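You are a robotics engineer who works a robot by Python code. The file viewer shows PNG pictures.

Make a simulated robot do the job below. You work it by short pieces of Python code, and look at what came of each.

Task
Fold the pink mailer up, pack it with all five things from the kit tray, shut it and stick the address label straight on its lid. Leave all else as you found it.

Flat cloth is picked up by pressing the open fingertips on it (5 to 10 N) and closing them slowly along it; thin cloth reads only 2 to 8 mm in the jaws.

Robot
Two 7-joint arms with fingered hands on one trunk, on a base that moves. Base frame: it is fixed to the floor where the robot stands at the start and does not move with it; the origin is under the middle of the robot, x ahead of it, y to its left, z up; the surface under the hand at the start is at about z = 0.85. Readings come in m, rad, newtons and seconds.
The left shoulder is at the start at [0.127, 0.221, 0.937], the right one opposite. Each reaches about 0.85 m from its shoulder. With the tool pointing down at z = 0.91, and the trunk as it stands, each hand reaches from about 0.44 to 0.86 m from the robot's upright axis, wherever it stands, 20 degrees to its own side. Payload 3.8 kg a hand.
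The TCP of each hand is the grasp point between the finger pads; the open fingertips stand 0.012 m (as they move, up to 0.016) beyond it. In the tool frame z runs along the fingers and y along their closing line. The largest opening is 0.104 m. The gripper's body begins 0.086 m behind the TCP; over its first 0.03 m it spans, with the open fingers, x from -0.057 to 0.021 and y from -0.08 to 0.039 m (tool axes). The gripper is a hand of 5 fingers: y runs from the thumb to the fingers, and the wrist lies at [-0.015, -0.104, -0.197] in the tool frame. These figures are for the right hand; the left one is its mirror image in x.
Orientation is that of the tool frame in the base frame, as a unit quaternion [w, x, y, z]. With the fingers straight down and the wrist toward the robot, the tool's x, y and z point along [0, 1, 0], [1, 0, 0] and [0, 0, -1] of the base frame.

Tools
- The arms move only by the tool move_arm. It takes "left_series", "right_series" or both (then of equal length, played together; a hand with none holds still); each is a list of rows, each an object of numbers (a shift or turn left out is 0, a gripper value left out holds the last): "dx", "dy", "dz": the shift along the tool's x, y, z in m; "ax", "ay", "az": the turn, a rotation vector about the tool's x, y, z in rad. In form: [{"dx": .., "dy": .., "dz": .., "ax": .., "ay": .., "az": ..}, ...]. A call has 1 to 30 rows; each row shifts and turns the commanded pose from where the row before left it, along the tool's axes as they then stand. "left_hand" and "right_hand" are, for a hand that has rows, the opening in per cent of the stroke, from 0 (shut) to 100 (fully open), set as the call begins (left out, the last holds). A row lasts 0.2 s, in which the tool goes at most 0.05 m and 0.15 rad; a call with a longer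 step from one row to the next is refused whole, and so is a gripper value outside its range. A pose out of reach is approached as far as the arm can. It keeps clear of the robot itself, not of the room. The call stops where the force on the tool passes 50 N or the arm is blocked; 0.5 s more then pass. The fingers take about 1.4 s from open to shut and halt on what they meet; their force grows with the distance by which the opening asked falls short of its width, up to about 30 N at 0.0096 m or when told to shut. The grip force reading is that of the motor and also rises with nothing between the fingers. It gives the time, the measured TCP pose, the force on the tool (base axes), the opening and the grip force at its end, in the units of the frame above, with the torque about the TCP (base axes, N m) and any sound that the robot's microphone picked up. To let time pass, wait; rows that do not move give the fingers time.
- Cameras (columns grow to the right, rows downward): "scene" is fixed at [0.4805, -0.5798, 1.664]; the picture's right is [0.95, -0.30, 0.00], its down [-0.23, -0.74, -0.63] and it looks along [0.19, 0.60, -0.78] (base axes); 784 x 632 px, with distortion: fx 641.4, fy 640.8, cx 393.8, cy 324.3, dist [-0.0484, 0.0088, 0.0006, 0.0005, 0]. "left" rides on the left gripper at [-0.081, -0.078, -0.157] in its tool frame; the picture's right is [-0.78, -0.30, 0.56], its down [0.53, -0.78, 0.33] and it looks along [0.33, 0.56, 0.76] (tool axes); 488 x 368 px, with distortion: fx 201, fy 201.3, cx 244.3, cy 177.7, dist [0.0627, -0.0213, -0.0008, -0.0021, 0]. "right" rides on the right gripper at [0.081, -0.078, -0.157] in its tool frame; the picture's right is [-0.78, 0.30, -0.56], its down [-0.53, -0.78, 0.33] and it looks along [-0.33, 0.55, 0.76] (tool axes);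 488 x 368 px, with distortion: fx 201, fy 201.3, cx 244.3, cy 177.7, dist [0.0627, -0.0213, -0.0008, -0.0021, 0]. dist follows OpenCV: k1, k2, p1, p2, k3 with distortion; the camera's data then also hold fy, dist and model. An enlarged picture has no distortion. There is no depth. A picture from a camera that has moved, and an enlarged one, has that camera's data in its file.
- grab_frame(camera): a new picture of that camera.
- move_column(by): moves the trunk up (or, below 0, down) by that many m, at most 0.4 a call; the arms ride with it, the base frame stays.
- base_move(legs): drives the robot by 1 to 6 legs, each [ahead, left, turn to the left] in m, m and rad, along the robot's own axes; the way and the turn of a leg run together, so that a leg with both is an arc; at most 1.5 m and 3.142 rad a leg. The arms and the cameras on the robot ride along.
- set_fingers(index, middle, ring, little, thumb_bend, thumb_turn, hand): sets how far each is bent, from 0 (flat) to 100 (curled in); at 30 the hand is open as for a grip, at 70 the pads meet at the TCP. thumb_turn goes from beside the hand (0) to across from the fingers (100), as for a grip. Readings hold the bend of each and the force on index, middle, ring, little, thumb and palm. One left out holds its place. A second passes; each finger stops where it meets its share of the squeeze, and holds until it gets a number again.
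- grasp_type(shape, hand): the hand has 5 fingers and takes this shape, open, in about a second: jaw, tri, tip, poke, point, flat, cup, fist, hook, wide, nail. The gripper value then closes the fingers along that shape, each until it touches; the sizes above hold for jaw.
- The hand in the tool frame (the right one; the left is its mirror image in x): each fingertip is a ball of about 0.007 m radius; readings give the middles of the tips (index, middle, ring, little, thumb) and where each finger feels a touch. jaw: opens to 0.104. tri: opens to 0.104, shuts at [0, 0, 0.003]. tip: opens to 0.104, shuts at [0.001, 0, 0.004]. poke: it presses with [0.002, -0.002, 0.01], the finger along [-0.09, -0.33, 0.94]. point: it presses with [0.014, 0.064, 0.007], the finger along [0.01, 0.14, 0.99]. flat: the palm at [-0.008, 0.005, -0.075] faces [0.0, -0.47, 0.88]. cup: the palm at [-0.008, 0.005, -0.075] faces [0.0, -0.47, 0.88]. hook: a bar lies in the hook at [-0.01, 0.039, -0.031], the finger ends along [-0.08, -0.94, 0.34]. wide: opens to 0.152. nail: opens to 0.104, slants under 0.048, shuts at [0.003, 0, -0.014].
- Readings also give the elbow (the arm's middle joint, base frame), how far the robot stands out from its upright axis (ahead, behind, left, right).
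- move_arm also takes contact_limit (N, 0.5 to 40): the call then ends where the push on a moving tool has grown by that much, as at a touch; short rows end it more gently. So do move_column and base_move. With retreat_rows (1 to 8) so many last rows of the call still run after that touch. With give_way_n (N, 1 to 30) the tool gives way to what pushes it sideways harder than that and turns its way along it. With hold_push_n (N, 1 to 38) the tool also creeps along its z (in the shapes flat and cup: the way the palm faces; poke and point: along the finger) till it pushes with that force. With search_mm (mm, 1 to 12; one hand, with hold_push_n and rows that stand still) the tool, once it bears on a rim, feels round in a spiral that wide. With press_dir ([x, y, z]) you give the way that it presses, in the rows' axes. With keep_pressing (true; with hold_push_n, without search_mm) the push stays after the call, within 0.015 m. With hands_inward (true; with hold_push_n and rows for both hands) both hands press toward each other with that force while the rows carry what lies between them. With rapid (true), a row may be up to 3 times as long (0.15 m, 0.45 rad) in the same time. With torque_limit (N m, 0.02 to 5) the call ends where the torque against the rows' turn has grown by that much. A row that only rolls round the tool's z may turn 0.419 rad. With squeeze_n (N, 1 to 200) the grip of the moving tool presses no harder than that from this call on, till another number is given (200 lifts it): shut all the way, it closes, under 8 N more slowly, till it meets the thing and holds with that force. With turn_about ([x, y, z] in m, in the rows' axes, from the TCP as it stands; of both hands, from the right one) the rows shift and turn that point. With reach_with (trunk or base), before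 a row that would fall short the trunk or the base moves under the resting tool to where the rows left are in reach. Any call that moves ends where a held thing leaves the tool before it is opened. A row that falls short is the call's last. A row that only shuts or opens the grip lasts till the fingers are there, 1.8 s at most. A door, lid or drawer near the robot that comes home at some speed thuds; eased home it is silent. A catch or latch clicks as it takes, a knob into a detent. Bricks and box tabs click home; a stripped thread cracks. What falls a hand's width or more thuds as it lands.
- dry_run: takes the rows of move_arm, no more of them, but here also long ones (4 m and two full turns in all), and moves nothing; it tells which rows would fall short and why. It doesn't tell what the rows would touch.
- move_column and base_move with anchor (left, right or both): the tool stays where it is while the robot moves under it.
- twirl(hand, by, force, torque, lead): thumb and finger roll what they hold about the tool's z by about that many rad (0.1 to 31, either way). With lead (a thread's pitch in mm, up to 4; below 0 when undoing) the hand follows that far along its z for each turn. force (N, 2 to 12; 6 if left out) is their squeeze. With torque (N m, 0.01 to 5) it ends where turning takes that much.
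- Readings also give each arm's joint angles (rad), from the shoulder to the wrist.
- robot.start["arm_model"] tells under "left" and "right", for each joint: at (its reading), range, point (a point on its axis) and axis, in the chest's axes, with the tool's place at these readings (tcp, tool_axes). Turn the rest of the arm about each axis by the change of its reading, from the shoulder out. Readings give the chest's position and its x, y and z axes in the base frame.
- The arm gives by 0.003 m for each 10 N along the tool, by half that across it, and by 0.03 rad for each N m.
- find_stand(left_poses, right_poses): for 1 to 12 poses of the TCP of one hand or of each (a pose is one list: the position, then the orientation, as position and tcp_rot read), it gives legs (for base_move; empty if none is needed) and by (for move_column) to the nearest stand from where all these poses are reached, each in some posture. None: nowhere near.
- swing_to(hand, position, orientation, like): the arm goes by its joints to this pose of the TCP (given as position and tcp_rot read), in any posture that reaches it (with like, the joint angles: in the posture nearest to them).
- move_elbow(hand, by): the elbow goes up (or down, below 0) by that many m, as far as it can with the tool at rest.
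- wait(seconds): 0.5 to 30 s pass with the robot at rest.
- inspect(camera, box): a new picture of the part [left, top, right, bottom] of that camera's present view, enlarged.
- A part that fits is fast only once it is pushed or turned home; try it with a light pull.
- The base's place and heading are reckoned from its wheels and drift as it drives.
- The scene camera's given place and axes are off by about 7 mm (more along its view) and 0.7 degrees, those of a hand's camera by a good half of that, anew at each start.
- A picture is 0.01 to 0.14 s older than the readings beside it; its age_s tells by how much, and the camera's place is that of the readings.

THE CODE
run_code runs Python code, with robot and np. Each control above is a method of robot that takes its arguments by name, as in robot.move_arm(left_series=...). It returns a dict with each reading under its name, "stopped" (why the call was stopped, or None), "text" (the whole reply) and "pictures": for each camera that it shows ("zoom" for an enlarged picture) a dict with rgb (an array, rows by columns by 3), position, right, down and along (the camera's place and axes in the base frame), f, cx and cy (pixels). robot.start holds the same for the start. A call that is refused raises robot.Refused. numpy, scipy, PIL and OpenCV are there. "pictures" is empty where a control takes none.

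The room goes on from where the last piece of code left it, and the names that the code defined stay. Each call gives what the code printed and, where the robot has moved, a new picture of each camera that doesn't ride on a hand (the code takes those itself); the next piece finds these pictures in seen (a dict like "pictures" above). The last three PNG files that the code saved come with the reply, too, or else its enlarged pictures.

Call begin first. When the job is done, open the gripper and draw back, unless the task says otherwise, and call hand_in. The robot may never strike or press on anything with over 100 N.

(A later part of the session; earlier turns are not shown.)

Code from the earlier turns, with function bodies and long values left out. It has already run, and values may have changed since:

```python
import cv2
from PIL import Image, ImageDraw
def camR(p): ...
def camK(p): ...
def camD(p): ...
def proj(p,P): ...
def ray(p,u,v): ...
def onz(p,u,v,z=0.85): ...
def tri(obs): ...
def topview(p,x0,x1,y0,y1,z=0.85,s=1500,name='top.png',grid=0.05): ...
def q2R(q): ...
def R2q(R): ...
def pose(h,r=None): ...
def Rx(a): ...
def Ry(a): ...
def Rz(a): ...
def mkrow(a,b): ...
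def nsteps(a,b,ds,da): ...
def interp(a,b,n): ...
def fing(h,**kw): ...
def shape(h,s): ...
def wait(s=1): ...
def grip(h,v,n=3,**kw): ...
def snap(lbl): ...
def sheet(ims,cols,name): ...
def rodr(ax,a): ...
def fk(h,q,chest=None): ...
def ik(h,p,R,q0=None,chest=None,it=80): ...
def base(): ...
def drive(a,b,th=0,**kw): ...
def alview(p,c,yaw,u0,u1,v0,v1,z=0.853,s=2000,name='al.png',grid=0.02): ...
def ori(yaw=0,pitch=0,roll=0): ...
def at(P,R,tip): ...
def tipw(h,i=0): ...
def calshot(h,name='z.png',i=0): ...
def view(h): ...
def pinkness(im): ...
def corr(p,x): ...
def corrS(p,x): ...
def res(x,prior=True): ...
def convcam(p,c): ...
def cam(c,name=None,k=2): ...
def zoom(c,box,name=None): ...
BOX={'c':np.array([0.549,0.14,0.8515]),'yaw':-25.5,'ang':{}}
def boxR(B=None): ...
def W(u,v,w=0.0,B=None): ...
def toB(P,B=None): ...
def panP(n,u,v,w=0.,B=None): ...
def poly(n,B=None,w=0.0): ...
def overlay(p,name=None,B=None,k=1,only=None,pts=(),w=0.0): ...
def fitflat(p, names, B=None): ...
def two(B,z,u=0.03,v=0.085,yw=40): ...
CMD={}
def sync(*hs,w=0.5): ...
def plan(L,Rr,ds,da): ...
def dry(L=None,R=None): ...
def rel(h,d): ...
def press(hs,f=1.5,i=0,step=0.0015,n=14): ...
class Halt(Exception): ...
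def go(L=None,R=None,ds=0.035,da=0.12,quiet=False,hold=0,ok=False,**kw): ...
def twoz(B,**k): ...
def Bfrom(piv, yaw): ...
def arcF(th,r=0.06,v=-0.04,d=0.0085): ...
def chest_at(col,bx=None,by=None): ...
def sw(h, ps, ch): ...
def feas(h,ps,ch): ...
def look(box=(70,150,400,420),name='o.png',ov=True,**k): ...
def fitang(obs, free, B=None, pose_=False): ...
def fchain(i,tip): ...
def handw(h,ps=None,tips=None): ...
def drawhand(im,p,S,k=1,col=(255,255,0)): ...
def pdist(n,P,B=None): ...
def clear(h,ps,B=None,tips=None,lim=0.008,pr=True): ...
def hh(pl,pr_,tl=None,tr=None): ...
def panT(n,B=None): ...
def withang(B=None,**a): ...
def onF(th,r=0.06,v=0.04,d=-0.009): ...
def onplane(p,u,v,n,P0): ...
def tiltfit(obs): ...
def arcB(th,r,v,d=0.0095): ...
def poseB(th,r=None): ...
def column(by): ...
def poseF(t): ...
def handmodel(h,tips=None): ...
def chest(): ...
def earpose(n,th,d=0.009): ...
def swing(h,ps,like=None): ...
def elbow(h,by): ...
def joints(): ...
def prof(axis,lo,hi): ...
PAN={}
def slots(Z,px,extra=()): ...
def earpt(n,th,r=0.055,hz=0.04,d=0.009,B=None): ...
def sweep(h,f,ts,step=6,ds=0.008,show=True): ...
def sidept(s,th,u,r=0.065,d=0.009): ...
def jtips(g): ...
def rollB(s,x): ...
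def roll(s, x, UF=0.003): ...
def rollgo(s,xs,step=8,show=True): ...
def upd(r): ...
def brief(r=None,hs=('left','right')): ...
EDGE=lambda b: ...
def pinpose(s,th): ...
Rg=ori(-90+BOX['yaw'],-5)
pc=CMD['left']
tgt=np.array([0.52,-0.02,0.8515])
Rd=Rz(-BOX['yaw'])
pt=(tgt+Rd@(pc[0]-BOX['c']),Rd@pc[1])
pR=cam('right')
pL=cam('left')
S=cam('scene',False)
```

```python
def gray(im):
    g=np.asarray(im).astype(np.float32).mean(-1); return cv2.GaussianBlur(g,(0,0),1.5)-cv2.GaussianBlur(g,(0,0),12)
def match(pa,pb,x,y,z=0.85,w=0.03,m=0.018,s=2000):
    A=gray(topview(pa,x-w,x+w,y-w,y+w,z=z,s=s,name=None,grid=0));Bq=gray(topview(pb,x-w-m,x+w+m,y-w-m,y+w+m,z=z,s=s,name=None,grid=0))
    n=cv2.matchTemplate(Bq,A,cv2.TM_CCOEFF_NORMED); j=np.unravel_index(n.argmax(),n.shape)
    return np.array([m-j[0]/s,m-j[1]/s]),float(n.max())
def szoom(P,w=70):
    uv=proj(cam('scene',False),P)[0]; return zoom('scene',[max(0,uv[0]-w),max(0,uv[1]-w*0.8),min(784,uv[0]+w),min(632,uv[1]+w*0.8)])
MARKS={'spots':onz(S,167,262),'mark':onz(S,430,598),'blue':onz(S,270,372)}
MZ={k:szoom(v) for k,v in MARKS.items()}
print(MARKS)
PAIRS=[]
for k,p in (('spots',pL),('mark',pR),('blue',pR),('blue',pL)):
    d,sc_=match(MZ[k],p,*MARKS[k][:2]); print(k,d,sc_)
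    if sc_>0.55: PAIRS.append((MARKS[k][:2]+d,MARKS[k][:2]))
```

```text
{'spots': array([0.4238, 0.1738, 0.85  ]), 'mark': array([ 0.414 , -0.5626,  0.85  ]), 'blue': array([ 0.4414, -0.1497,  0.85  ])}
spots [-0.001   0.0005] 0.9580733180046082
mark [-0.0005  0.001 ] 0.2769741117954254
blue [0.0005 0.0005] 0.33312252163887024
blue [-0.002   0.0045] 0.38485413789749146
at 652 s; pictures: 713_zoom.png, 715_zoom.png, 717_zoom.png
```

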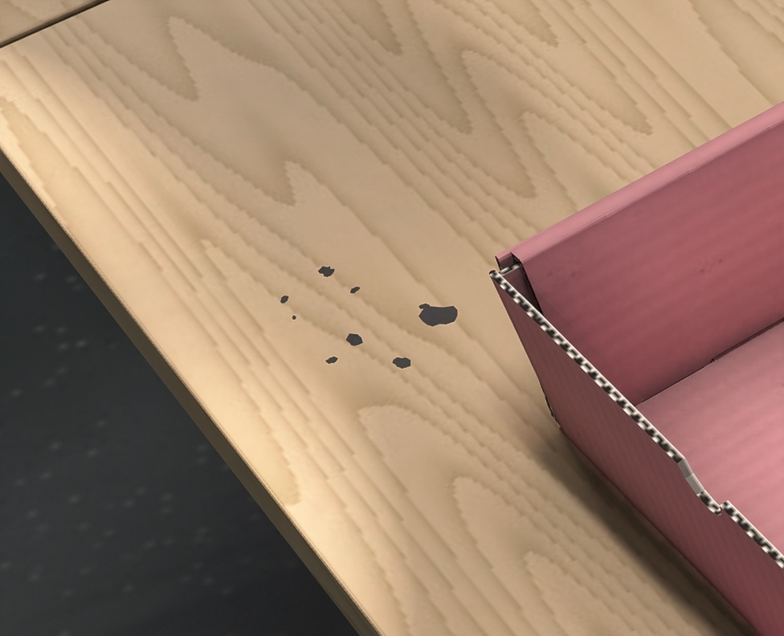

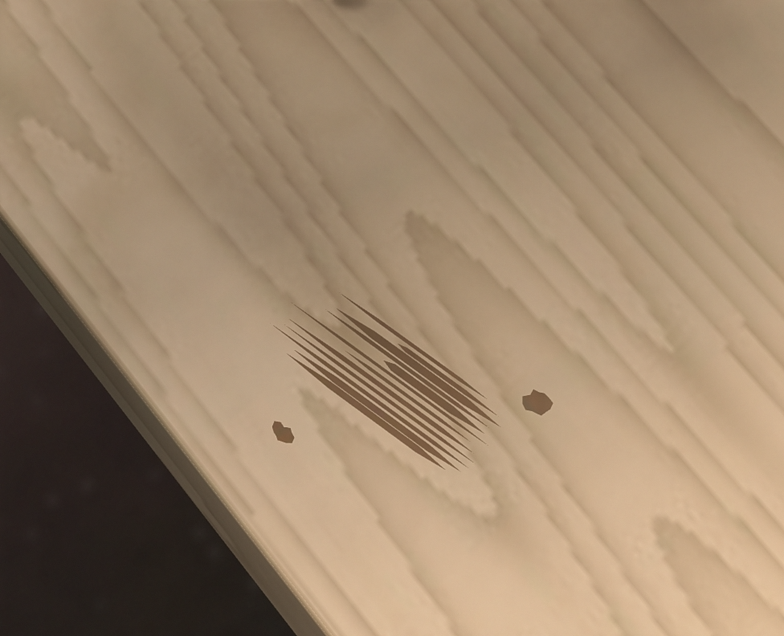

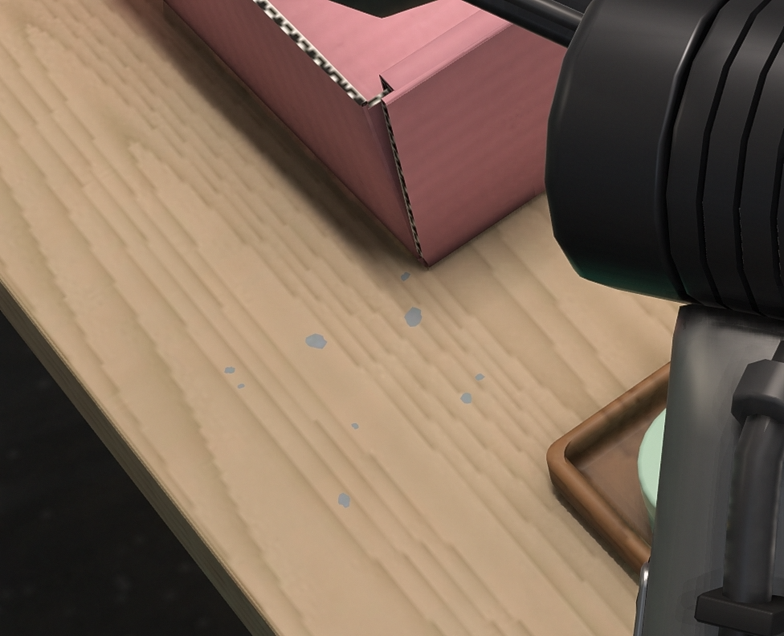

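```python
go(R=(np.array([0.50,-0.25,1.0]),ori(0,0)),quiet=True);sync()
pR1=cam('right','r1.png');ZR=zoom('right',(20,20,330,330),'r2.png')
go(R=(np.array([0.40,-0.13,1.03]),ori(0,0)),quiet=True);sync()
ZT=zoom('scene',(290,285,580,535));im=Image.fromarray(ZT['rgb']);im.resize((im.width*2,im.height*2),Image.LANCZOS).save('t.png');print(ZT['rgb'].shape,ZR['rgb'].shape)
```

```text
(636, 784, 3) (372, 488, 3)
at 656 s; pictures: scene, r1.png, r2.png, t.png
```

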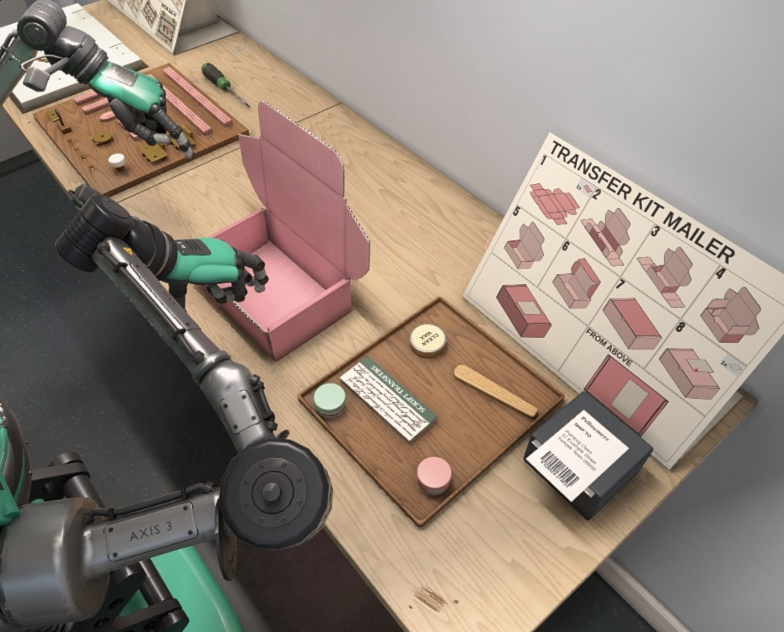

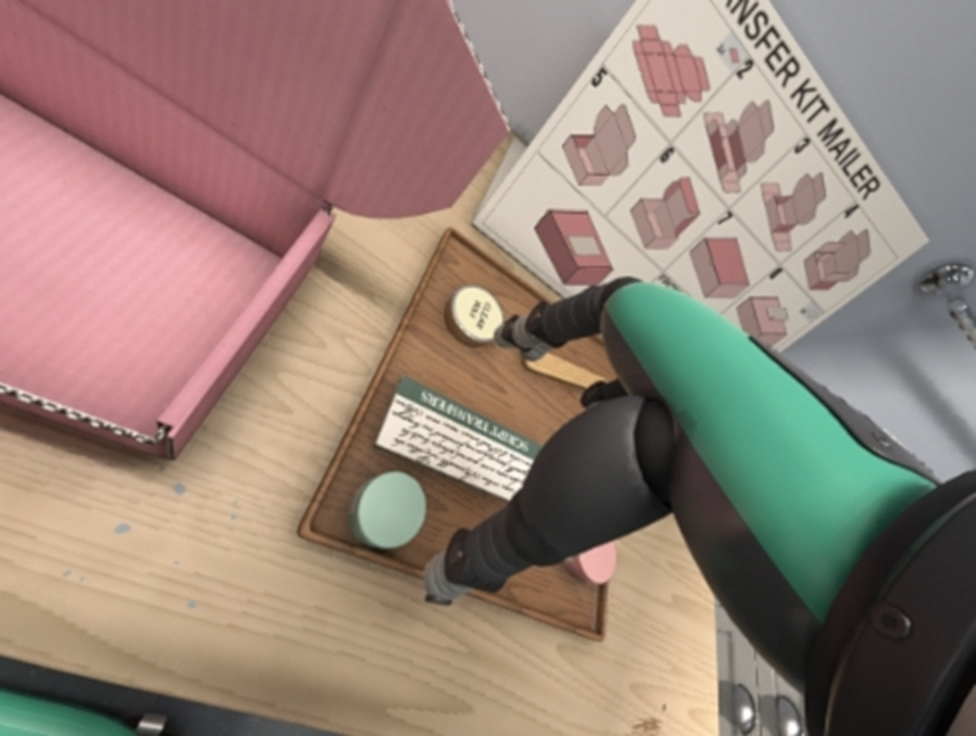

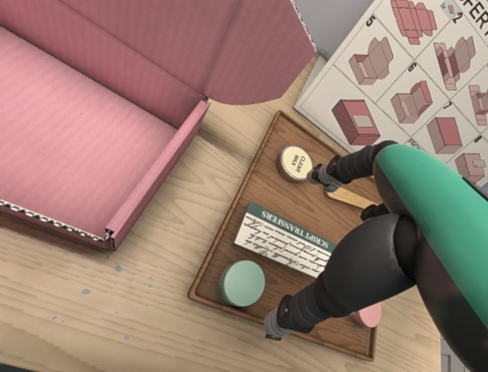

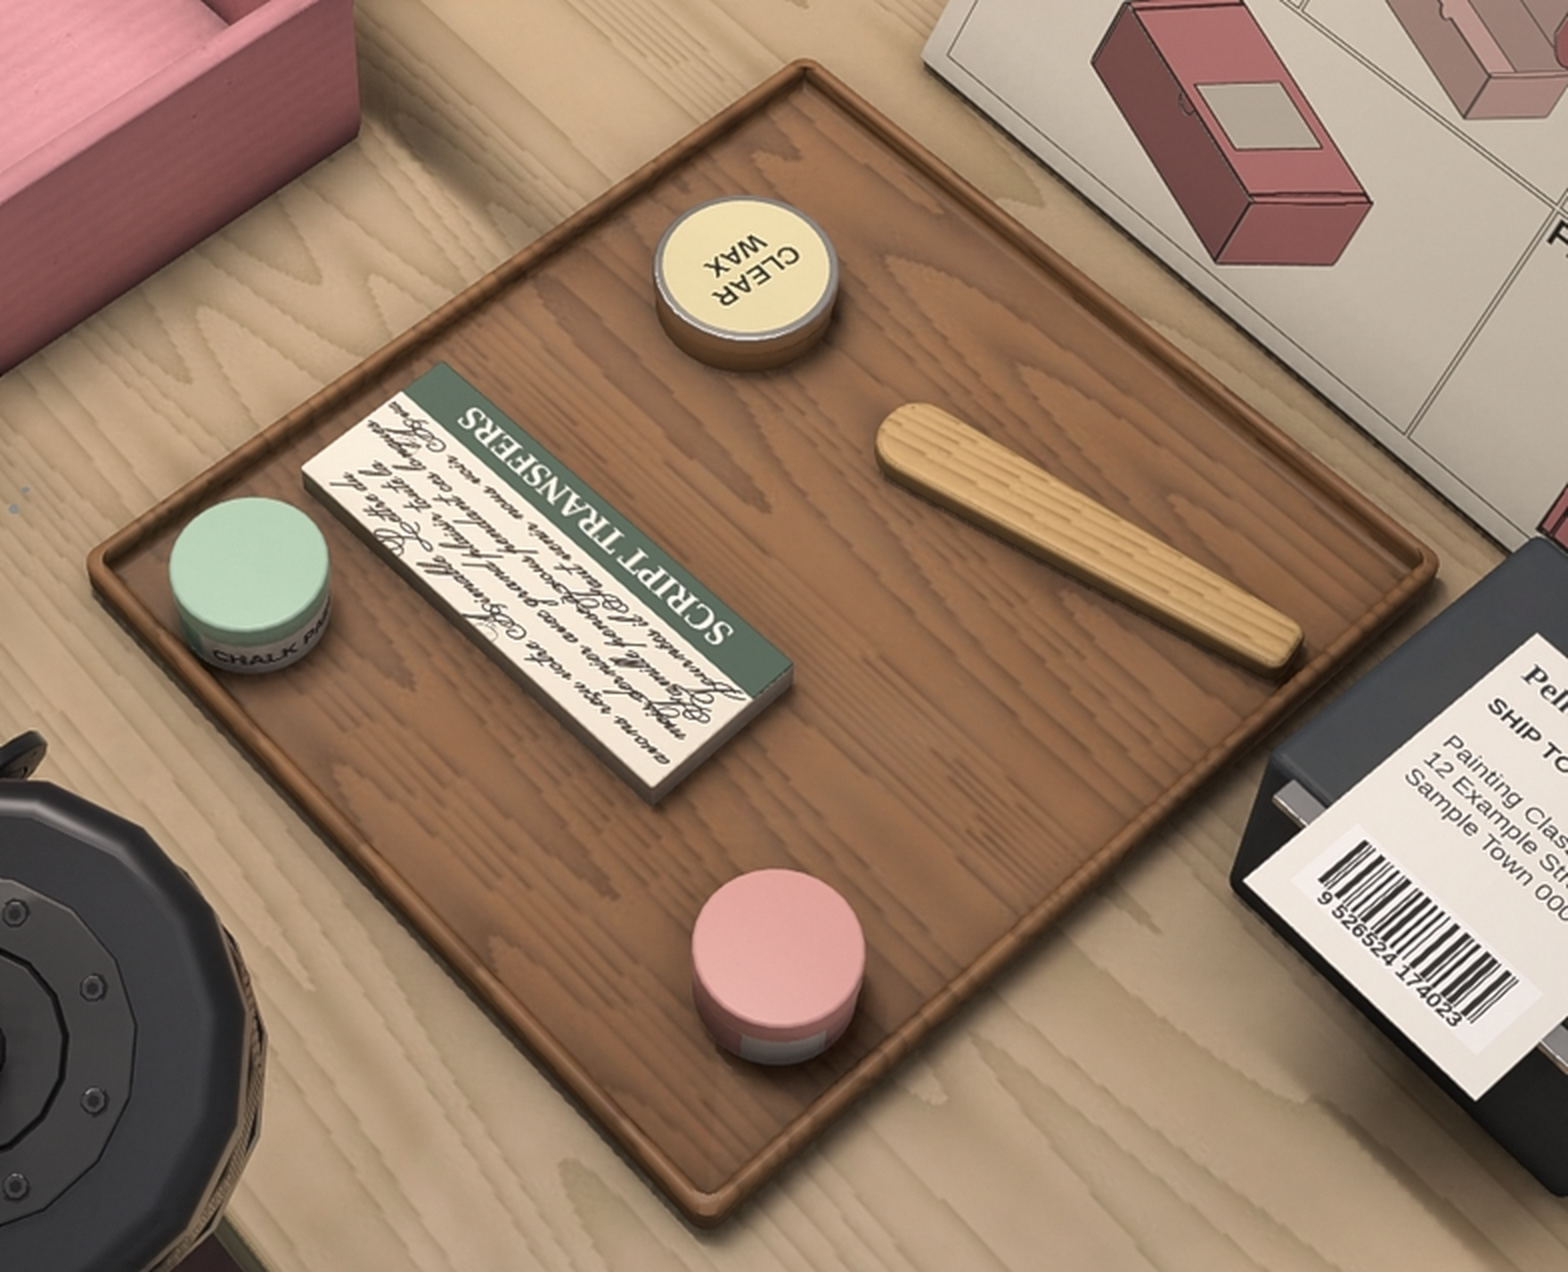

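```python
def h2(p,x,y): return (p,(x+0.5)/2-0.5,(y+0.5)/2-0.5)
IT={}
for k,o in dict(padA=[h2(ZT,303,467),h2(pR,236,310),h2(pR1,376,443)],padB=[h2(ZT,443,362),h2(pR,290,279),h2(pR1,404,377)],padC=[h2(ZT,792,666),h2(pR,411,394)],padD=[h2(ZT,654,789),h2(pR,371,435)],
  mint=[h2(ZT,250,565),h2(pR,213,355),h2(pR1,390,510)],pink=[h2(ZT,779,949),h2(pR,417,495)],wax=[h2(ZT,746,268),h2(pR,392,263),h2(pR1,477,314)],
  trayFL=[h2(ZT,97,560),h2(pR,133,341),h2(pR1,305,530)],trayBL=[h2(ZT,803,66),h2(pR,402,204),h2(pR1,451,233)],trayFR=[h2(ZT,710,1205),h2(pR,389,579),h2(pR1,600,633)]).items():
    X,e=tri(o); IT[k]=X; print(k,X,np.round(e,4))
for k,(a,b) in dict(mint=(170,330),pink=(692,866),wax=(655,838)).items():
    d=np.dot(IT[k]-ZT['position'],ZT['along']); print(k,'dia',(b-a)/2*d/ZT['f'])
# heights from vertical edges
def height(p,top,bot,Ptop):
    d=ray(p,*bot);o=p['position']; t=np.dot(Ptop[:2]-o[:2],d[:2])/np.dot(d[:2],d[:2]); return (o+t*d)
print('pad bottom',height(ZT,None,h2(ZT,654,805)[1:],IT['padD']))
topview(ZT,0.43,0.78,-0.52,-0.18,z=0.865,s=2800,grid=0.02)
```

```text
padA [ 0.5147 -0.2363  0.8663] [0.0006 0.0005 0.0007]
padB [ 0.5698 -0.2322  0.8663] [0.0018 0.002  0.0002]
padC [ 0.5817 -0.3814  0.8701] [0.0007 0.0007]
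padD [ 0.5279 -0.385   0.8655] [0.0003 0.0003]
mint [ 0.4771 -0.2621  0.8792] [0.0016 0.0006 0.0013]
pink [ 0.5175 -0.4486  0.8809] [0.0004 0.0004]
wax [ 0.6642 -0.2655  0.8714] [0.0012 0.0004 0.0008]
trayFL [ 0.4497 -0.2228  0.8621] [0.0007 0.0012 0.0009]
trayBL [ 0.7389 -0.2094  0.8621] [0.0026 0.002  0.0011]
trayFR [ 0.4641 -0.4838  0.8606] [0.0007 0.0017 0.0011]
mint dia 0.046127915884592204
pink dia 0.04601948386791425
wax dia 0.05718745102353984
pad bottom [ 0.5282 -0.3852  0.8568]
at 656 s; pictures: top.png
```

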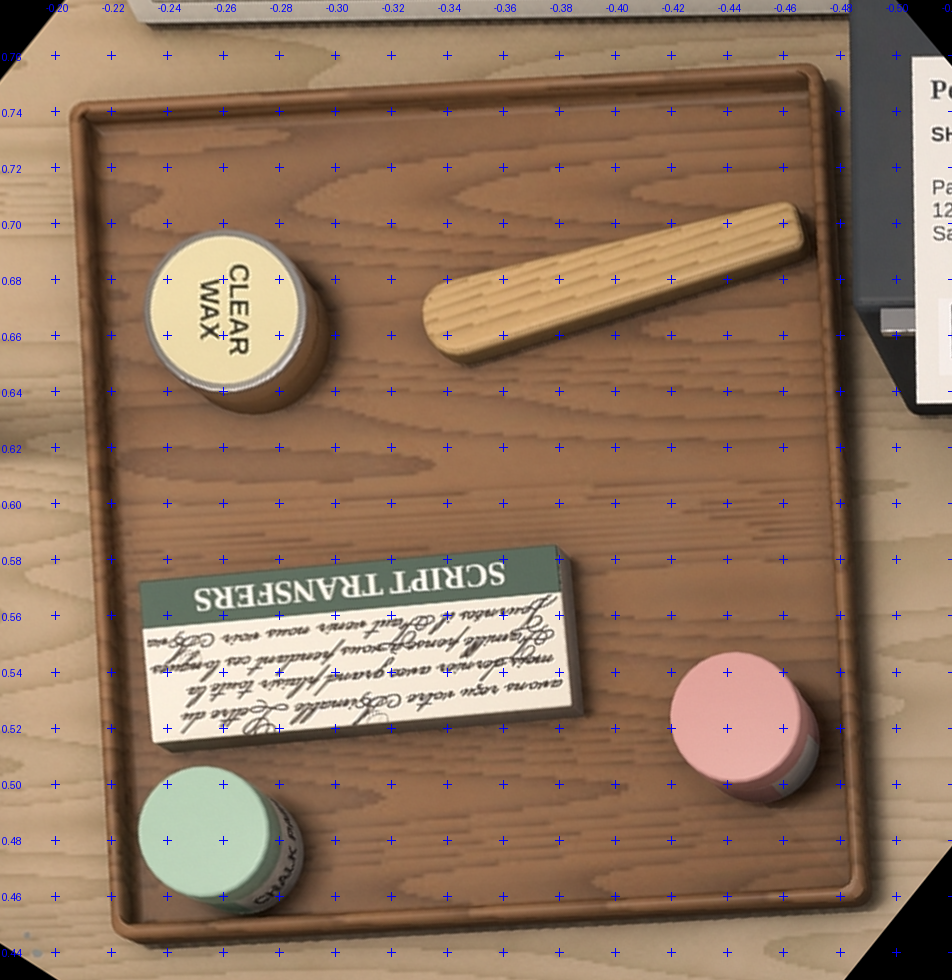

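```python
import inspect as _i
print(brief())
print(BOX)
p=cam('scene','s.png')
```

```text
L tip [0.5105 0.1456 1.0603] err [0. 0. 0.] 0.0 F [0.7 0.5 0.1] gap 0.026 ff [0.0, 0.0, 0.1, 0.1, 0.0, 0.0]
R tip [ 0.4563 -0.1215  1.0218] err [0. 0. 0.] 0.0 F [ 0.2 -0.2  0. ] gap 0.1023 ff [0.0, 0.1, 0.1, 0.0, 0.0, 0.0]
None
{'c': array([ 0.52  , -0.02  ,  0.8515]), 'yaw': 0.0, 'ang': {'F': np.float64(84.94556264679223), 'B': np.float64(86.8856661311155), 'lid': np.float64(-1.9163481487040248), 'fR': np.float64(8.119222756111112), 'eBR': 85, 'eFR': 87, 'SR': 90, 'TR': 90, 'IR': 90, 'eBL': 87, 'eFL': 87, 'SL': 90, 'TL': 90, 'IL': 90}}
at 656 s; pictures: s.png
```

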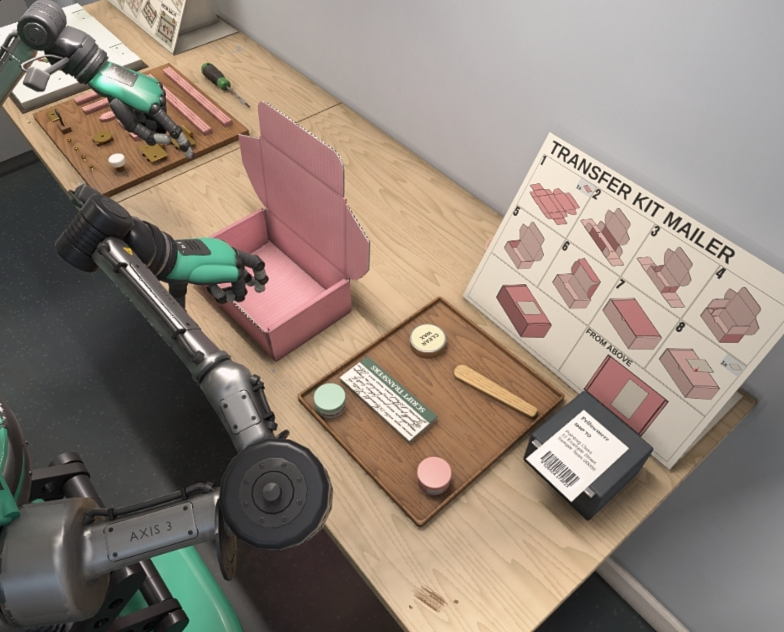

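```python
z1=zoom('scene',(170,90,400,370),'z1.png')
print(z1['rgb'].shape, z1.keys())
cam('right','r.png')
z2=zoom('scene',(460,120,784,480),'z2.png')
print(PAN.keys() if isinstance(PAN,dict) else PAN)
for k,v in PAN.items(): print(k,v)
```

```text
(636, 784, 3) dict_keys(['position', 'right', 'down', 'along', 'f', 'cx', 'cy', 'age_s', 'rgb'])
dict_keys(['base', 'F', 'B', 'lid', 'tuck', 'eFL', 'eBL', 'SL', 'TL', 'IL', 'fL', 'eFR', 'eBR', 'SR', 'TR', 'IR', 'fR'])
base (None, None, None, [(-0.0766, -0.118), (0.0766, -0.118), (0.0766, 0.118), (-0.0766, 0.118)])
F ('base', (-0.0766, 0), (-1, 0), [(-0.0766, -0.1165), (-0.0766, 0.1165), (-0.152, 0.1165), (-0.152, -0.1165)])
B ('base', (0.0766, 0), (1, 0), [(0.0766, -0.1165), (0.0766, 0.1165), (0.1512, 0.1165), (0.1512, -0.1165)])
lid ('B', (0.1512, 0), (1, 0), [(0.1512, -0.1068), (0.1512, 0.1068), (0.301, 0.1068), (0.301, -0.1068)])
tuck ('lid', (0.301, 0), (1, 0), [(0.301, -0.1036), (0.301, 0.1036), (0.352, 0.1036), (0.365, 0.097), (0.37, 0.085), (0.37, -0.085), (0.365, -0.097), (0.352, -0.1036)])
eFL ('F', (0, 0.115), (0, 1), [(-0.0795, 0.115), (-0.0795, 0.184), (-0.0835, 0.1884), (-0.134, 0.1884), (-0.146, 0.163), (-0.1495, 0.115)])
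eBL ('B', (0, 0.115), (0, 1), [(0.0795, 0.115), (0.0795, 0.184), (0.0835, 0.1884), (0.134, 0.1884), (0.146, 0.163), (0.1495, 0.115)])
SL ('base', (0, 0.118), (0, 1), [(-0.078, 0.118), (0.078, 0.118), (0.078, 0.1935), (-0.078, 0.1935)])
TL ('SL', (0, 0.1935), (0, 1), [(-0.074, 0.1935), (0.074, 0.1935), (0.074, 0.2), (-0.074, 0.2)])
IL ('TL', (0, 0.2), (0, 1), [(-0.074, 0.2), (0.074, 0.2), (0.0712, 0.274), (-0.0712, 0.274)])
fL ('lid', (0, 0.1068), (0, 1), [(0.153, 0.1068), (0.159, 0.13), (0.179, 0.15), (0.216, 0.174), (0.271, 0.174), (0.295, 0.1068)])
eFR ('F', (0, -0.115), (0, -1), [(-0.0795, -0.115), (-0.0795, -0.184), (-0.0835, -0.1884), (-0.134, -0.1884), (-0.146, -0.163), (-0.1495, -0.115)])
eBR ('B', (0, -0.115), (0, -1), [(0.0795, -0.115), (0.0795, -0.184), (0.0835, -0.1884), (0.134, -0.1884), (0.146, -0.163), (0.1495, -0.115)])
SR ('base', (0, -0.118), (0, -1), [(-0.078, -0.118), (0.078, -0.118), (0.078, -0.1935), (-0.078, -0.1935)])
TR ('SR', (0, -0.1935), (0, -1), [(-0.074, -0.1935), (0.074, -0.1935), (0.074, -0.2), (-0.074, -0.2)])
IR ('TR', (0, -0.2), (0, -1), [(-0.074, -0.2), (0.074, -0.2), (0.0712, -0.274), (-0.0712, -0.274)])
fR ('lid', (0, -0.1068), (0, -1), [(0.153, -0.1068), (0.159, -0.13), (0.179, -0.15), (0.216, -0.174), (0.271, -0.174), (0.295, -0.1068)])
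at 656 s; pictures: z1.png, r.png, z2.png
```

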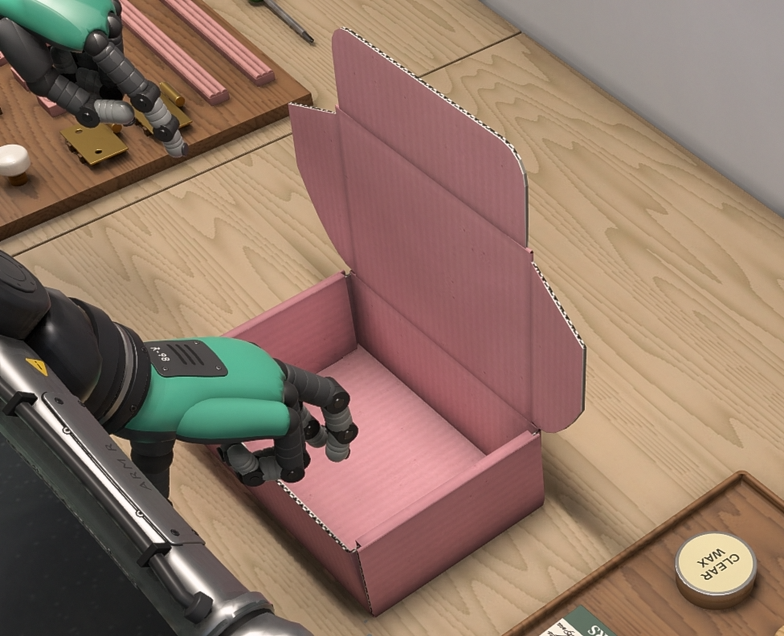

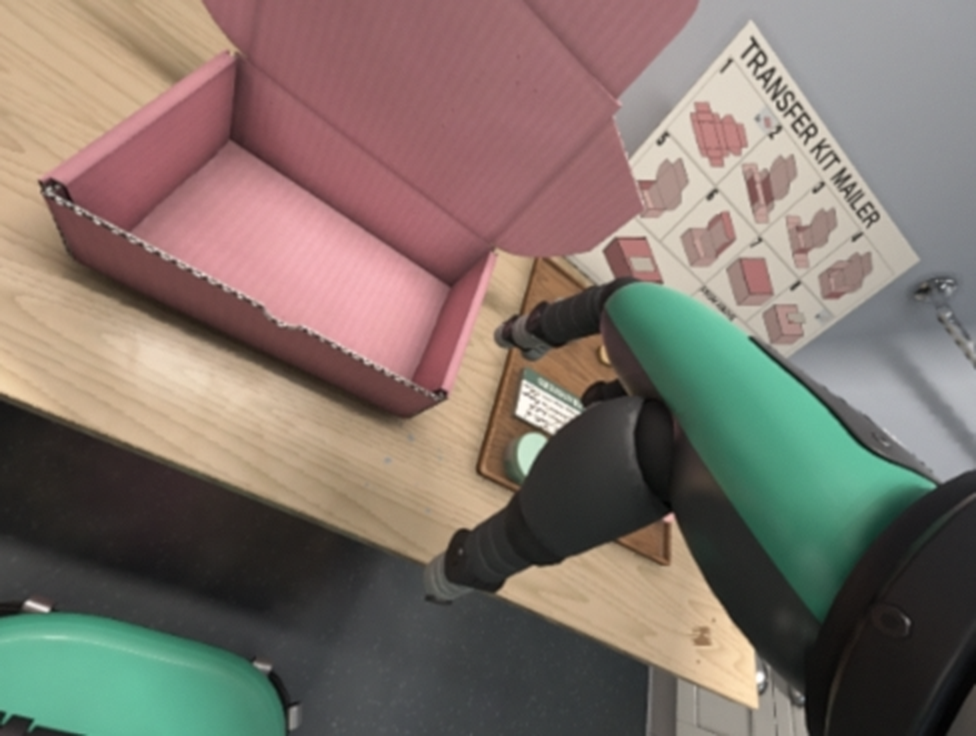

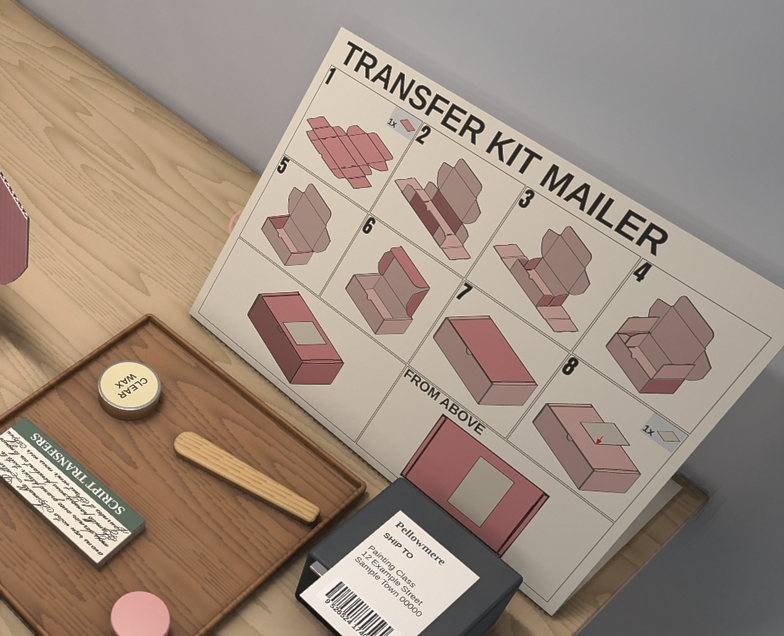

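```python
pr=cam('right',False)
obs=[(z1,'SR',(-0.078,-0.1935),(358,551)),(z1,'SR',(0.078,-0.1935),(541,434)),(z1,'SR',(-0.078,-0.118),(373,613)),(z1,'SR',(0.078,-0.118),(543,503)),
(z1,'lid',(0.301,0.1068),(338,108)),(z1,'lid',(0.301,-0.1068),(531,257)),
(pr,'F',(-0.152,0.1165),(20.5,92)),(pr,'F',(-0.152,-0.1165),(220,201)),(pr,'SL',(0.078,0.1935),(113,26.5)),(pr,'SR',(0.078,-0.1935),(247.5,126.5))]
r=fitang(obs,['F','B','lid'],pose_=True)
print(r); print(BOX)
```

```text
{'F': np.float64(85.3), 'B': np.float64(96.8), 'lid': np.float64(-15.5)} [ 0.5298 -0.0167  3.2136] res [-1.  -1.5 -1.5 -0.3  0.4  3.5  1.9 -0.1  0.3  0.8 -0.3 -0.8 -0.7  0.7 -0.  -1.7  1.7 -1.9  0.1 -0.8]
[ 85.2829  96.8142 -15.4531   0.5298  -0.0167   3.2136]
{'c': array([ 0.5298, -0.0167,  0.8515]), 'yaw': np.float64(3.213584976384519), 'ang': {'F': np.float64(85.28289811875337), 'B': np.float64(96.81415018931959), 'lid': np.float64(-15.45308187503537), 'fR': np.float64(8.119222756111112), 'eBR': 85, 'eFR': 87, 'SR': 90, 'TR': 90, 'IR': 90, 'eBL': 87, 'eFL': 87, 'SL': 90, 'TL': 90, 'IL': 90}}
at 656 s; pictures: none, as the robot has not moved
```

```python
BOX['ang']['B']=88
r=fitang(obs,['F','lid'],pose_=True); print(BOX)
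overlay(z1,'o1.png')
overlay(pr,'o2.png',k=2)
```

```text
{'F': np.float64(85.0), 'lid': np.float64(-1.9)} [ 0.5299 -0.017   3.0728] res [-1.  -1.3 -1.2  0.2  0.4  3.8  2.3  0.4 -0.2 -0.9 -1.1 -1.9 -0.4  0.8 -0.  -1.4  2.4 -1.7  0.3 -0.6]
{'c': array([ 0.5299, -0.017 ,  0.8515]), 'yaw': np.float64(3.0728498725214206), 'ang': {'F': np.float64(85.02717229536549), 'B': 88, 'lid': np.float64(-1.9040713893861965), 'fR': np.float64(8.119222756111112), 'eBR': 85, 'eFR': 87, 'SR': 90, 'TR': 90, 'IR': 90, 'eBL': 87, 'eFL': 87, 'SL': 90, 'TL': 90, 'IL': 90}}
at 656 s; pictures: o1.png, o2.png
```

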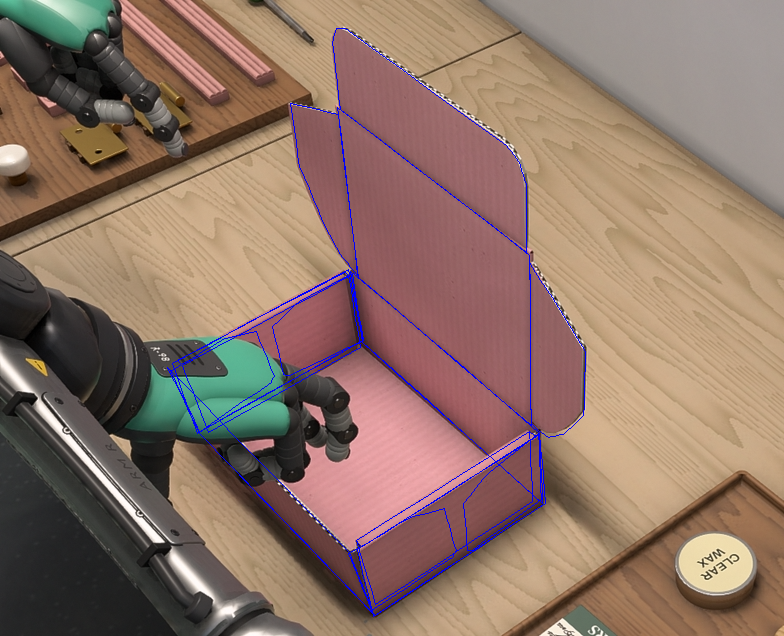

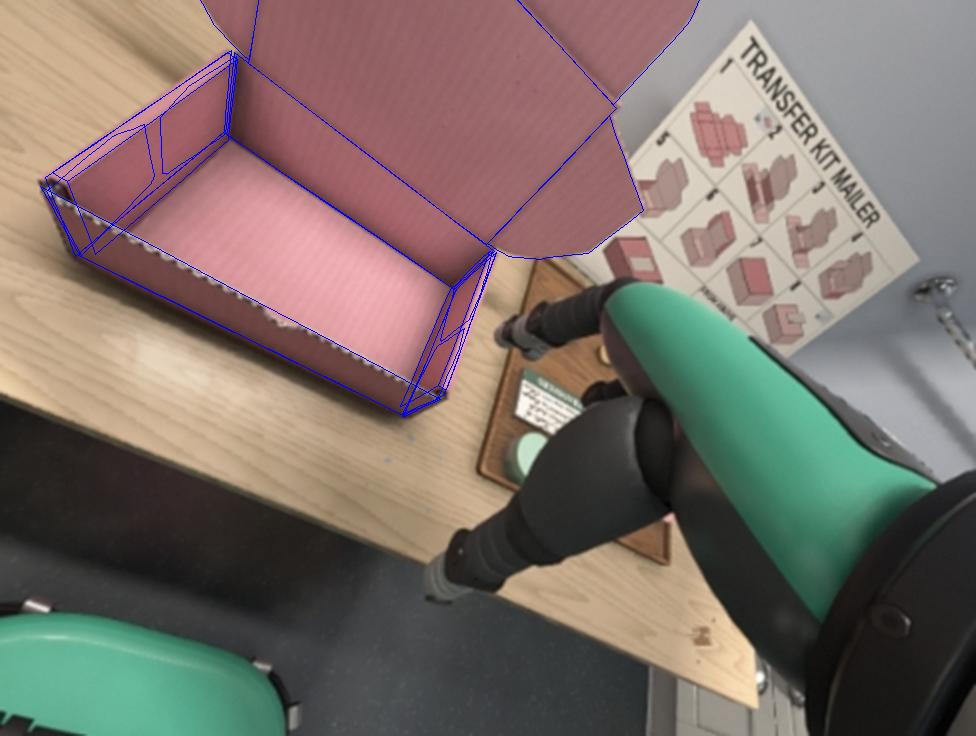

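```python
print(IT)
y0=BOX['yaw']
print(jtips(66))
for u in (0,0.01,0.02):
    print('pad u',u); clear('right',(W(u,0,0.009),ori(y0,0)),tips=jtips(66))
for u in (-0.03,-0.02,-0.01):
  for pt in (0,-10):
    print('jar u',u,pt); clear('right',(W(u,0.0,0.016),ori(y0,pt)),tips=jtips(56))
print(base(), chest())
```

```text
{'padA': array([ 0.5147, -0.2363,  0.8663]), 'padB': array([ 0.5698, -0.2322,  0.8663]), 'padC': array([ 0.5817, -0.3814,  0.8701]), 'padD': array([ 0.5279, -0.385 ,  0.8655]), 'mint': array([ 0.4771, -0.2621,  0.8792]), 'pink': array([ 0.5175, -0.4486,  0.8809]), 'wax': array([ 0.6642, -0.2655,  0.8714]), 'trayFL': array([ 0.4497, -0.2228,  0.8621]), 'trayBL': array([ 0.7389, -0.2094,  0.8621]), 'trayFR': array([ 0.4641, -0.4838,  0.8606])}
[[ 0.0065  0.0418  0.0038]
 [-0.0111  0.0417  0.0041]
 [-0.0278  0.0423 -0.    ]
 [-0.0427  0.0434 -0.0129]
 [ 0.0002 -0.0424  0.0025]]
pad u 0
r ['base:md3 -4', 'B:md1 8', 'table:md3 -1']
pad u 0.01
r ['base:md3 -4', 'B:md1 -2', 'table:md3 -1']
pad u 0.02
r ['base:md3 -4', 'B:md1 -11', 'table:md3 -1']
jar u -0.03 0
r ['base:ix3 4', 'F:th2 -11', 'table:ix3 7']
jar u -0.03 -10
r ['base:ix3 -3', 'F:th2 -7', 'table:ix3 0']
jar u -0.02 0
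r ['base:ix3 4', 'F:th2 -2', 'table:ix3 7']
jar u -0.02 -10
r ['base:ix3 -3', 'F:th2 3', 'table:ix3 0']
jar u -0.01 0
r ['base:ix3 4', 'table:ix3 7']
jar u -0.01 -10
r ['base:ix3 -3', 'table:ix3 0']
[-0.0292 -0.1121  0.6599] (array([-0.0021, -0.1154,  1.1131]), array([[ 0.9817, -0.0121,  0.1898],
       [ 0.0119,  0.9999,  0.0023],
       [-0.1898,  0.    ,  0.9818]]))
at 656 s; pictures: none, as the robot has not moved
```

```python
sync('left','right')
padc=np.array([0.549,-0.309,0.866]); pyaw=4.7
T1=(np.array([0.47,-0.30,1.0]),ori(pyaw,0)); T2=(np.array([padc[0],padc[1],0.93]),ori(pyaw,0))
print(dry(None,[T1,T2]))
go(R=[T1,T2],right_hand=72)
pr=cam('right','r.png'); ps=cam('scene',False)
topview(pr,0.42,0.78,-0.52,-0.18,z=0.866,s=2200,name='top.png')
print(joints())
```

```text
every row is in reach
right fingertips at the last pose, as now bent (base frame): [[0.668, -0.05, 0.931], [0.679, -0.065, 0.931], [0.627, -0.108, 0.99], [0.631, -0.119, 0.997], [0.569, -0.109, 0.933]]
{'stopped': None, 'text': 'every row is in reach\nright fingertips at the last pose, as now bent (base frame): [[0.668, -0.05, 0.931], [0.679, -0.065, 0.931], [0.627, -0.108, 0.99], [0.631, -0.119, 0.997], [0.569, -0.109, 0.933]]', 'every row is in reach': '', 'right fingertips at the last pose, as now bent (base frame)': [[0.668, -0.05, 0.931], [0.679, -0.065, 0.931], [0.627, -0.108, 0.99], [0.631, -0.119, 0.997], [0.569, -0.109, 0.933]], 'pictures': {}}
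R tip [ 0.5908 -0.2967  0.9288] err [-1.6 -0.6  3. ] 0.004 F [-0.6 -0.6 -0.8] gap 0.0753 ff [0.2, 0.0, 0.0, 0.0, 0.0, 0.0]
left [1.147, 1.1, -0.328, 1.81, 1.56, -1.648, -0.168] [0.1644 0.3631 1.0458]
right [1.538, 1.012, -1.234, 1.92, 1.035, -1.302, 0.84] [ 0.2174 -0.567   1.0728]
None
at 659 s; pictures: scene, r.png, top.png
```

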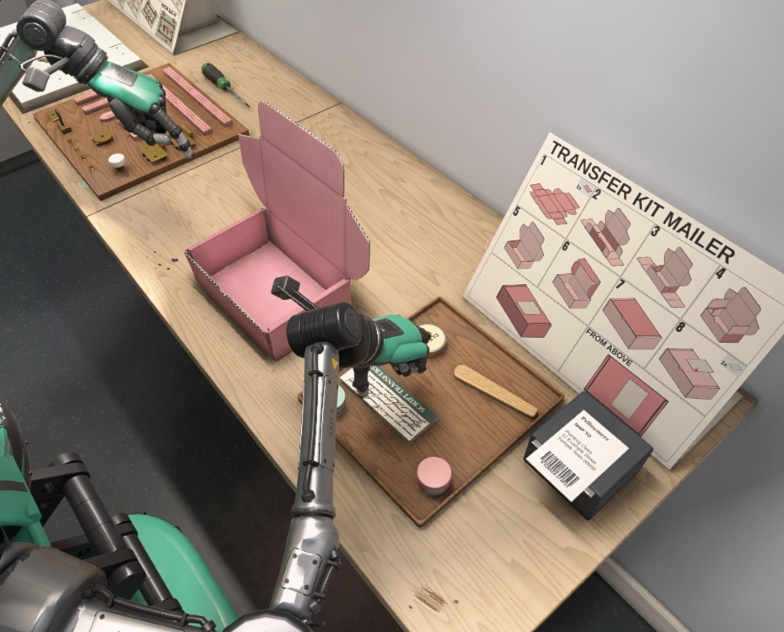

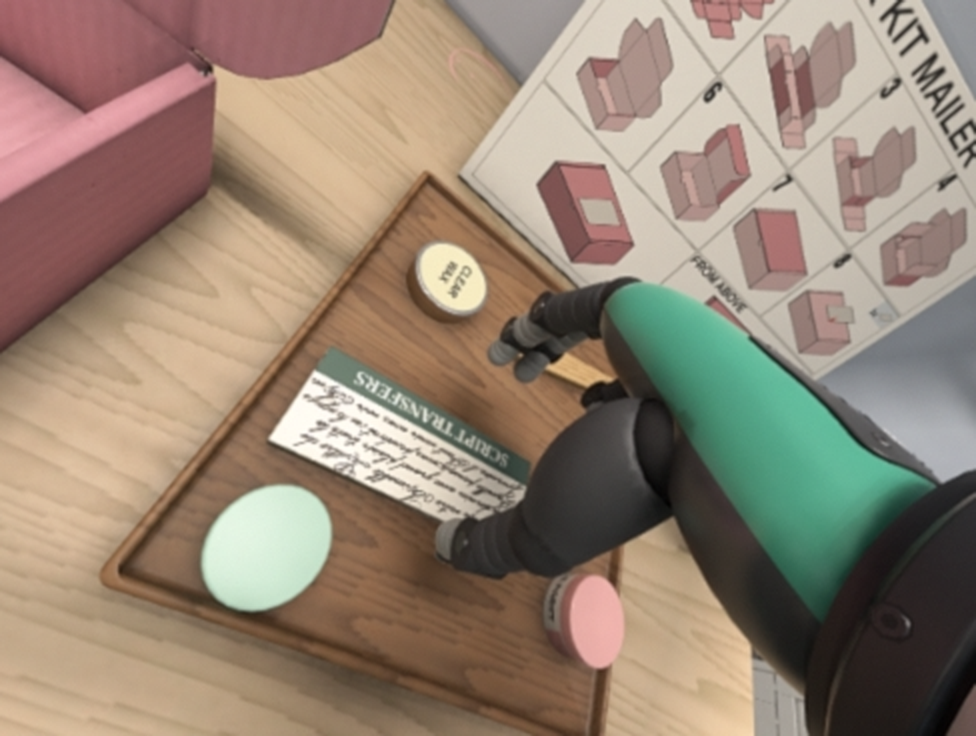

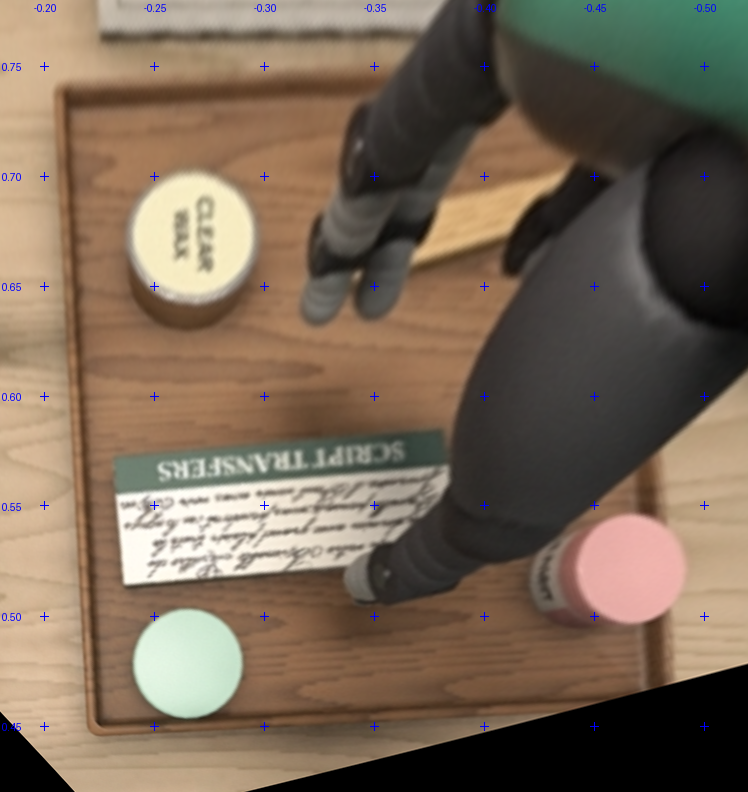

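```python
padc=np.array([0.5495,-0.3085,0.866])
go(R=(np.array([padc[0],padc[1],0.882]),ori(pyaw,0)),ds=0.02,hold=2)
r=go(R=(np.array([padc[0],padc[1],0.862]),ori(pyaw,0)),ds=0.003,contact_limit=1.5,ok=True)
print(pose('right')[0], [tipw('right',i) for i in (0,1,4)])
cam('right','r.png')
```

```text
R tip [ 0.5916 -0.2934  0.8822] err [-1.3  2.2  4.4] 0.004 F [ 1.   0.7 -0.3] gap 0.0753 ff [0.1, 0.0, 0.0, 0.0, 0.0, 0.0]
  [662] stopped in row 7 (right hand): the force on the tool changed by as much as was asked; the commanded pose now lies on the row's line, as far along as the tool got
R tip [ 0.5918 -0.2947  0.8626] err [-1.2  1.   4.7] 0.007 F [-0.5 -0.   0.8] gap 0.0753 ff [0.1, 1.3, 0.0, 0.0, 0.0, 0.0]
[ 0.5483 -0.3077  0.8672] [array([ 0.5918, -0.2949,  0.8633]), array([ 0.5934, -0.3132,  0.8636]), array([ 0.5043, -0.3109,  0.8637])]
at 663 s; pictures: scene, r.png
```

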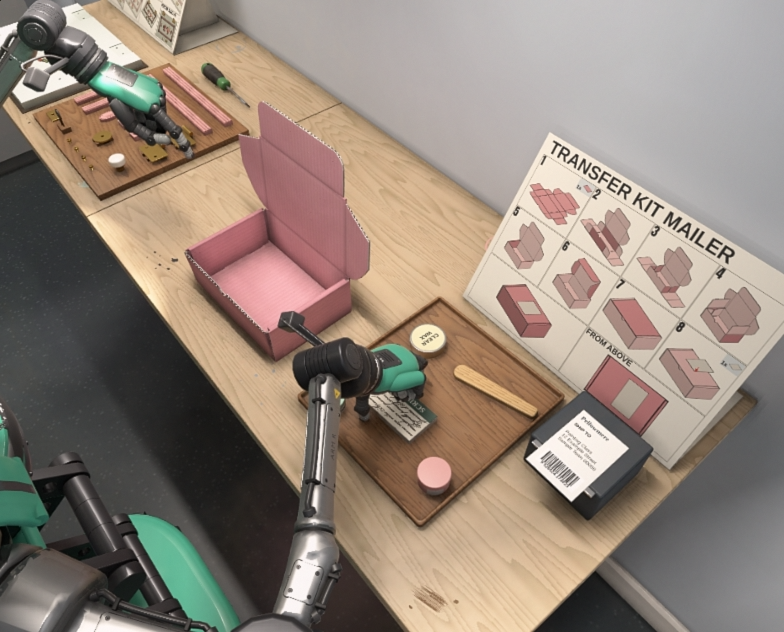

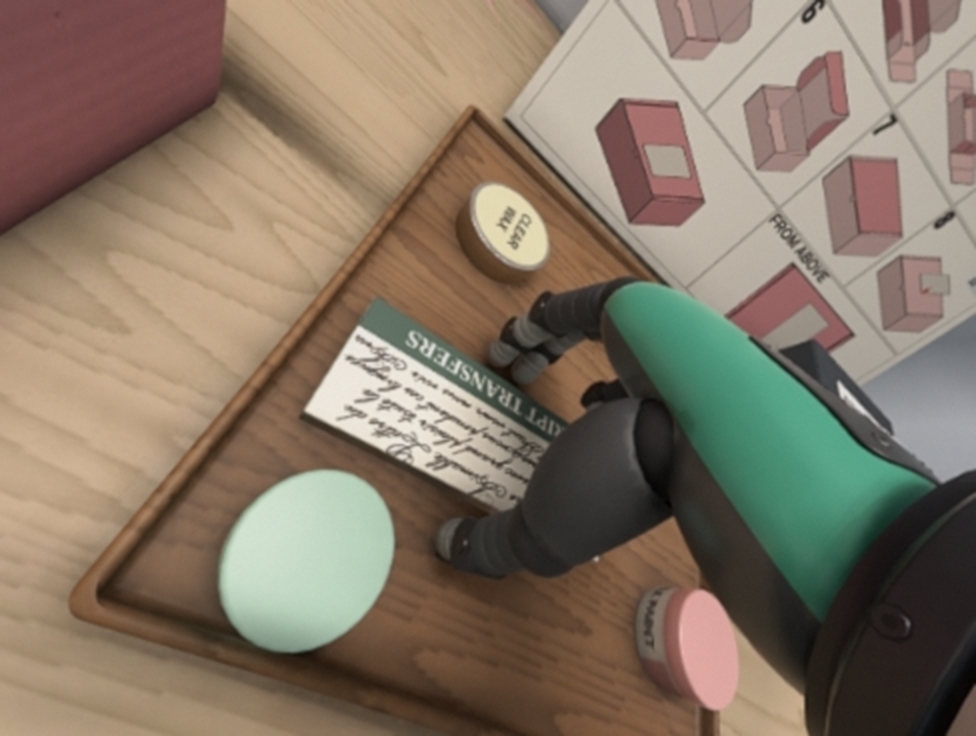

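```python
P,R=CMD['right'][:2]
go(R=(P+np.array([0,0,0.0007]),R),quiet=True)
r=grip('right',30,n=6,squeeze_n=8)
print(r['text'])
P,R=CMD['right'][:2]
go(R=(P+np.array([0,0,0.03]),R),ds=0.008)
cam('right','r.png')
```

```text
time: 665.8
left_position: [0.3647, 0.3581, 1.0599]
left_tcp_rot: [0.001, 0.81, 0.587, 0.0]
left_wrist_force: [-0.2, -0.3, 0.7]
left_mean force: [0.22, 0.22, 0.11]
left_moment: [-0.01, -0.01, -0.01]
left_finger_gap: 0.026
left_finger_force: 0.1
left_shape: fingers
left_bend: [29.0, 100.0, 100.0, 99.0, 100.0, 90.0]
left_finger forces: [0.1, 0.0, 0.1, 0.1, 0.0, 0.1]
left_fingertips: [[-0.0134, 0.0632, -0.0001], [0.0097, -0.0071, -0.0571], [0.0246, -0.0096, -0.0615], [0.037, -0.0102, -0.0651], [-0.0156, 0.0344, -0.029]]
left_joint angles: [1.152, 1.098, -0.326, 1.81, 1.562, -1.651, -0.166]
left_elbow: [0.0189, 0.4016, 1.0462]
right_position: [0.6243, -0.0805, 0.8672]
right_tcp_rot: [0.0, 0.53, 0.848, 0.001]
right_wrist_force: [-0.6, 1.1, 2.4]
right_mean force: [0.23, 0.08, 1.21]
right_moment: [0.0, 0.0, 0.0]
right_finger_gap: 0.0523
right_finger_force: 8.2
right_shape: tri
right_bend: [51.0, 50.0, 100.0, 100.0, 49.0, 100.0]
right_finger forces: [4.9, 3.6, 0.0, 0.0, 8.9, 0.1]
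right_fingertips: [[0.0096, 0.0309, 0.0045], [-0.0097, 0.0329, 0.0038], [-0.0245, -0.0059, -0.064], [-0.0376, -0.0074, -0.0691], [-0.0002, -0.0353, 0.0031]]
right_touch: [[0.0089, 0.0279, 0.0043], [-0.0093, 0.0279, 0.0042], -, -, [0.0003, -0.0308, 0.0044]]
right_joint angles: [1.45, 1.016, -1.319, 1.916, 0.918, -1.176, 0.904]
right_elbow: [0.4096, -0.4448, 1.0563]
right joints allow a turn about the tool's z of: [2.443, -3.316]
trunk travel left (down, up): [-0.186, 0.271]
robot x, y, heading: [0.0145, -0.1149, 0.392]
stands out: [0.64, 0.382, 0.552, 0.526]
chest position: [0.0414, -0.1072, 1.1112]
chest axes: [[0.9069, 0.3755, -0.1911], [-0.3826, 0.9239, -0.0001], [0.1765, 0.0732, 0.9816]]
R tip [ 0.5772 -0.2943  0.8913] err [-1.2  1.6 -2.2] 0.004 F [-0.9 -0.3 -0.2] gap 0.0523 ff [4.6, 3.5, 0.0, 0.0, 8.1, 0.0]
at 667 s; pictures: scene, r.png
```

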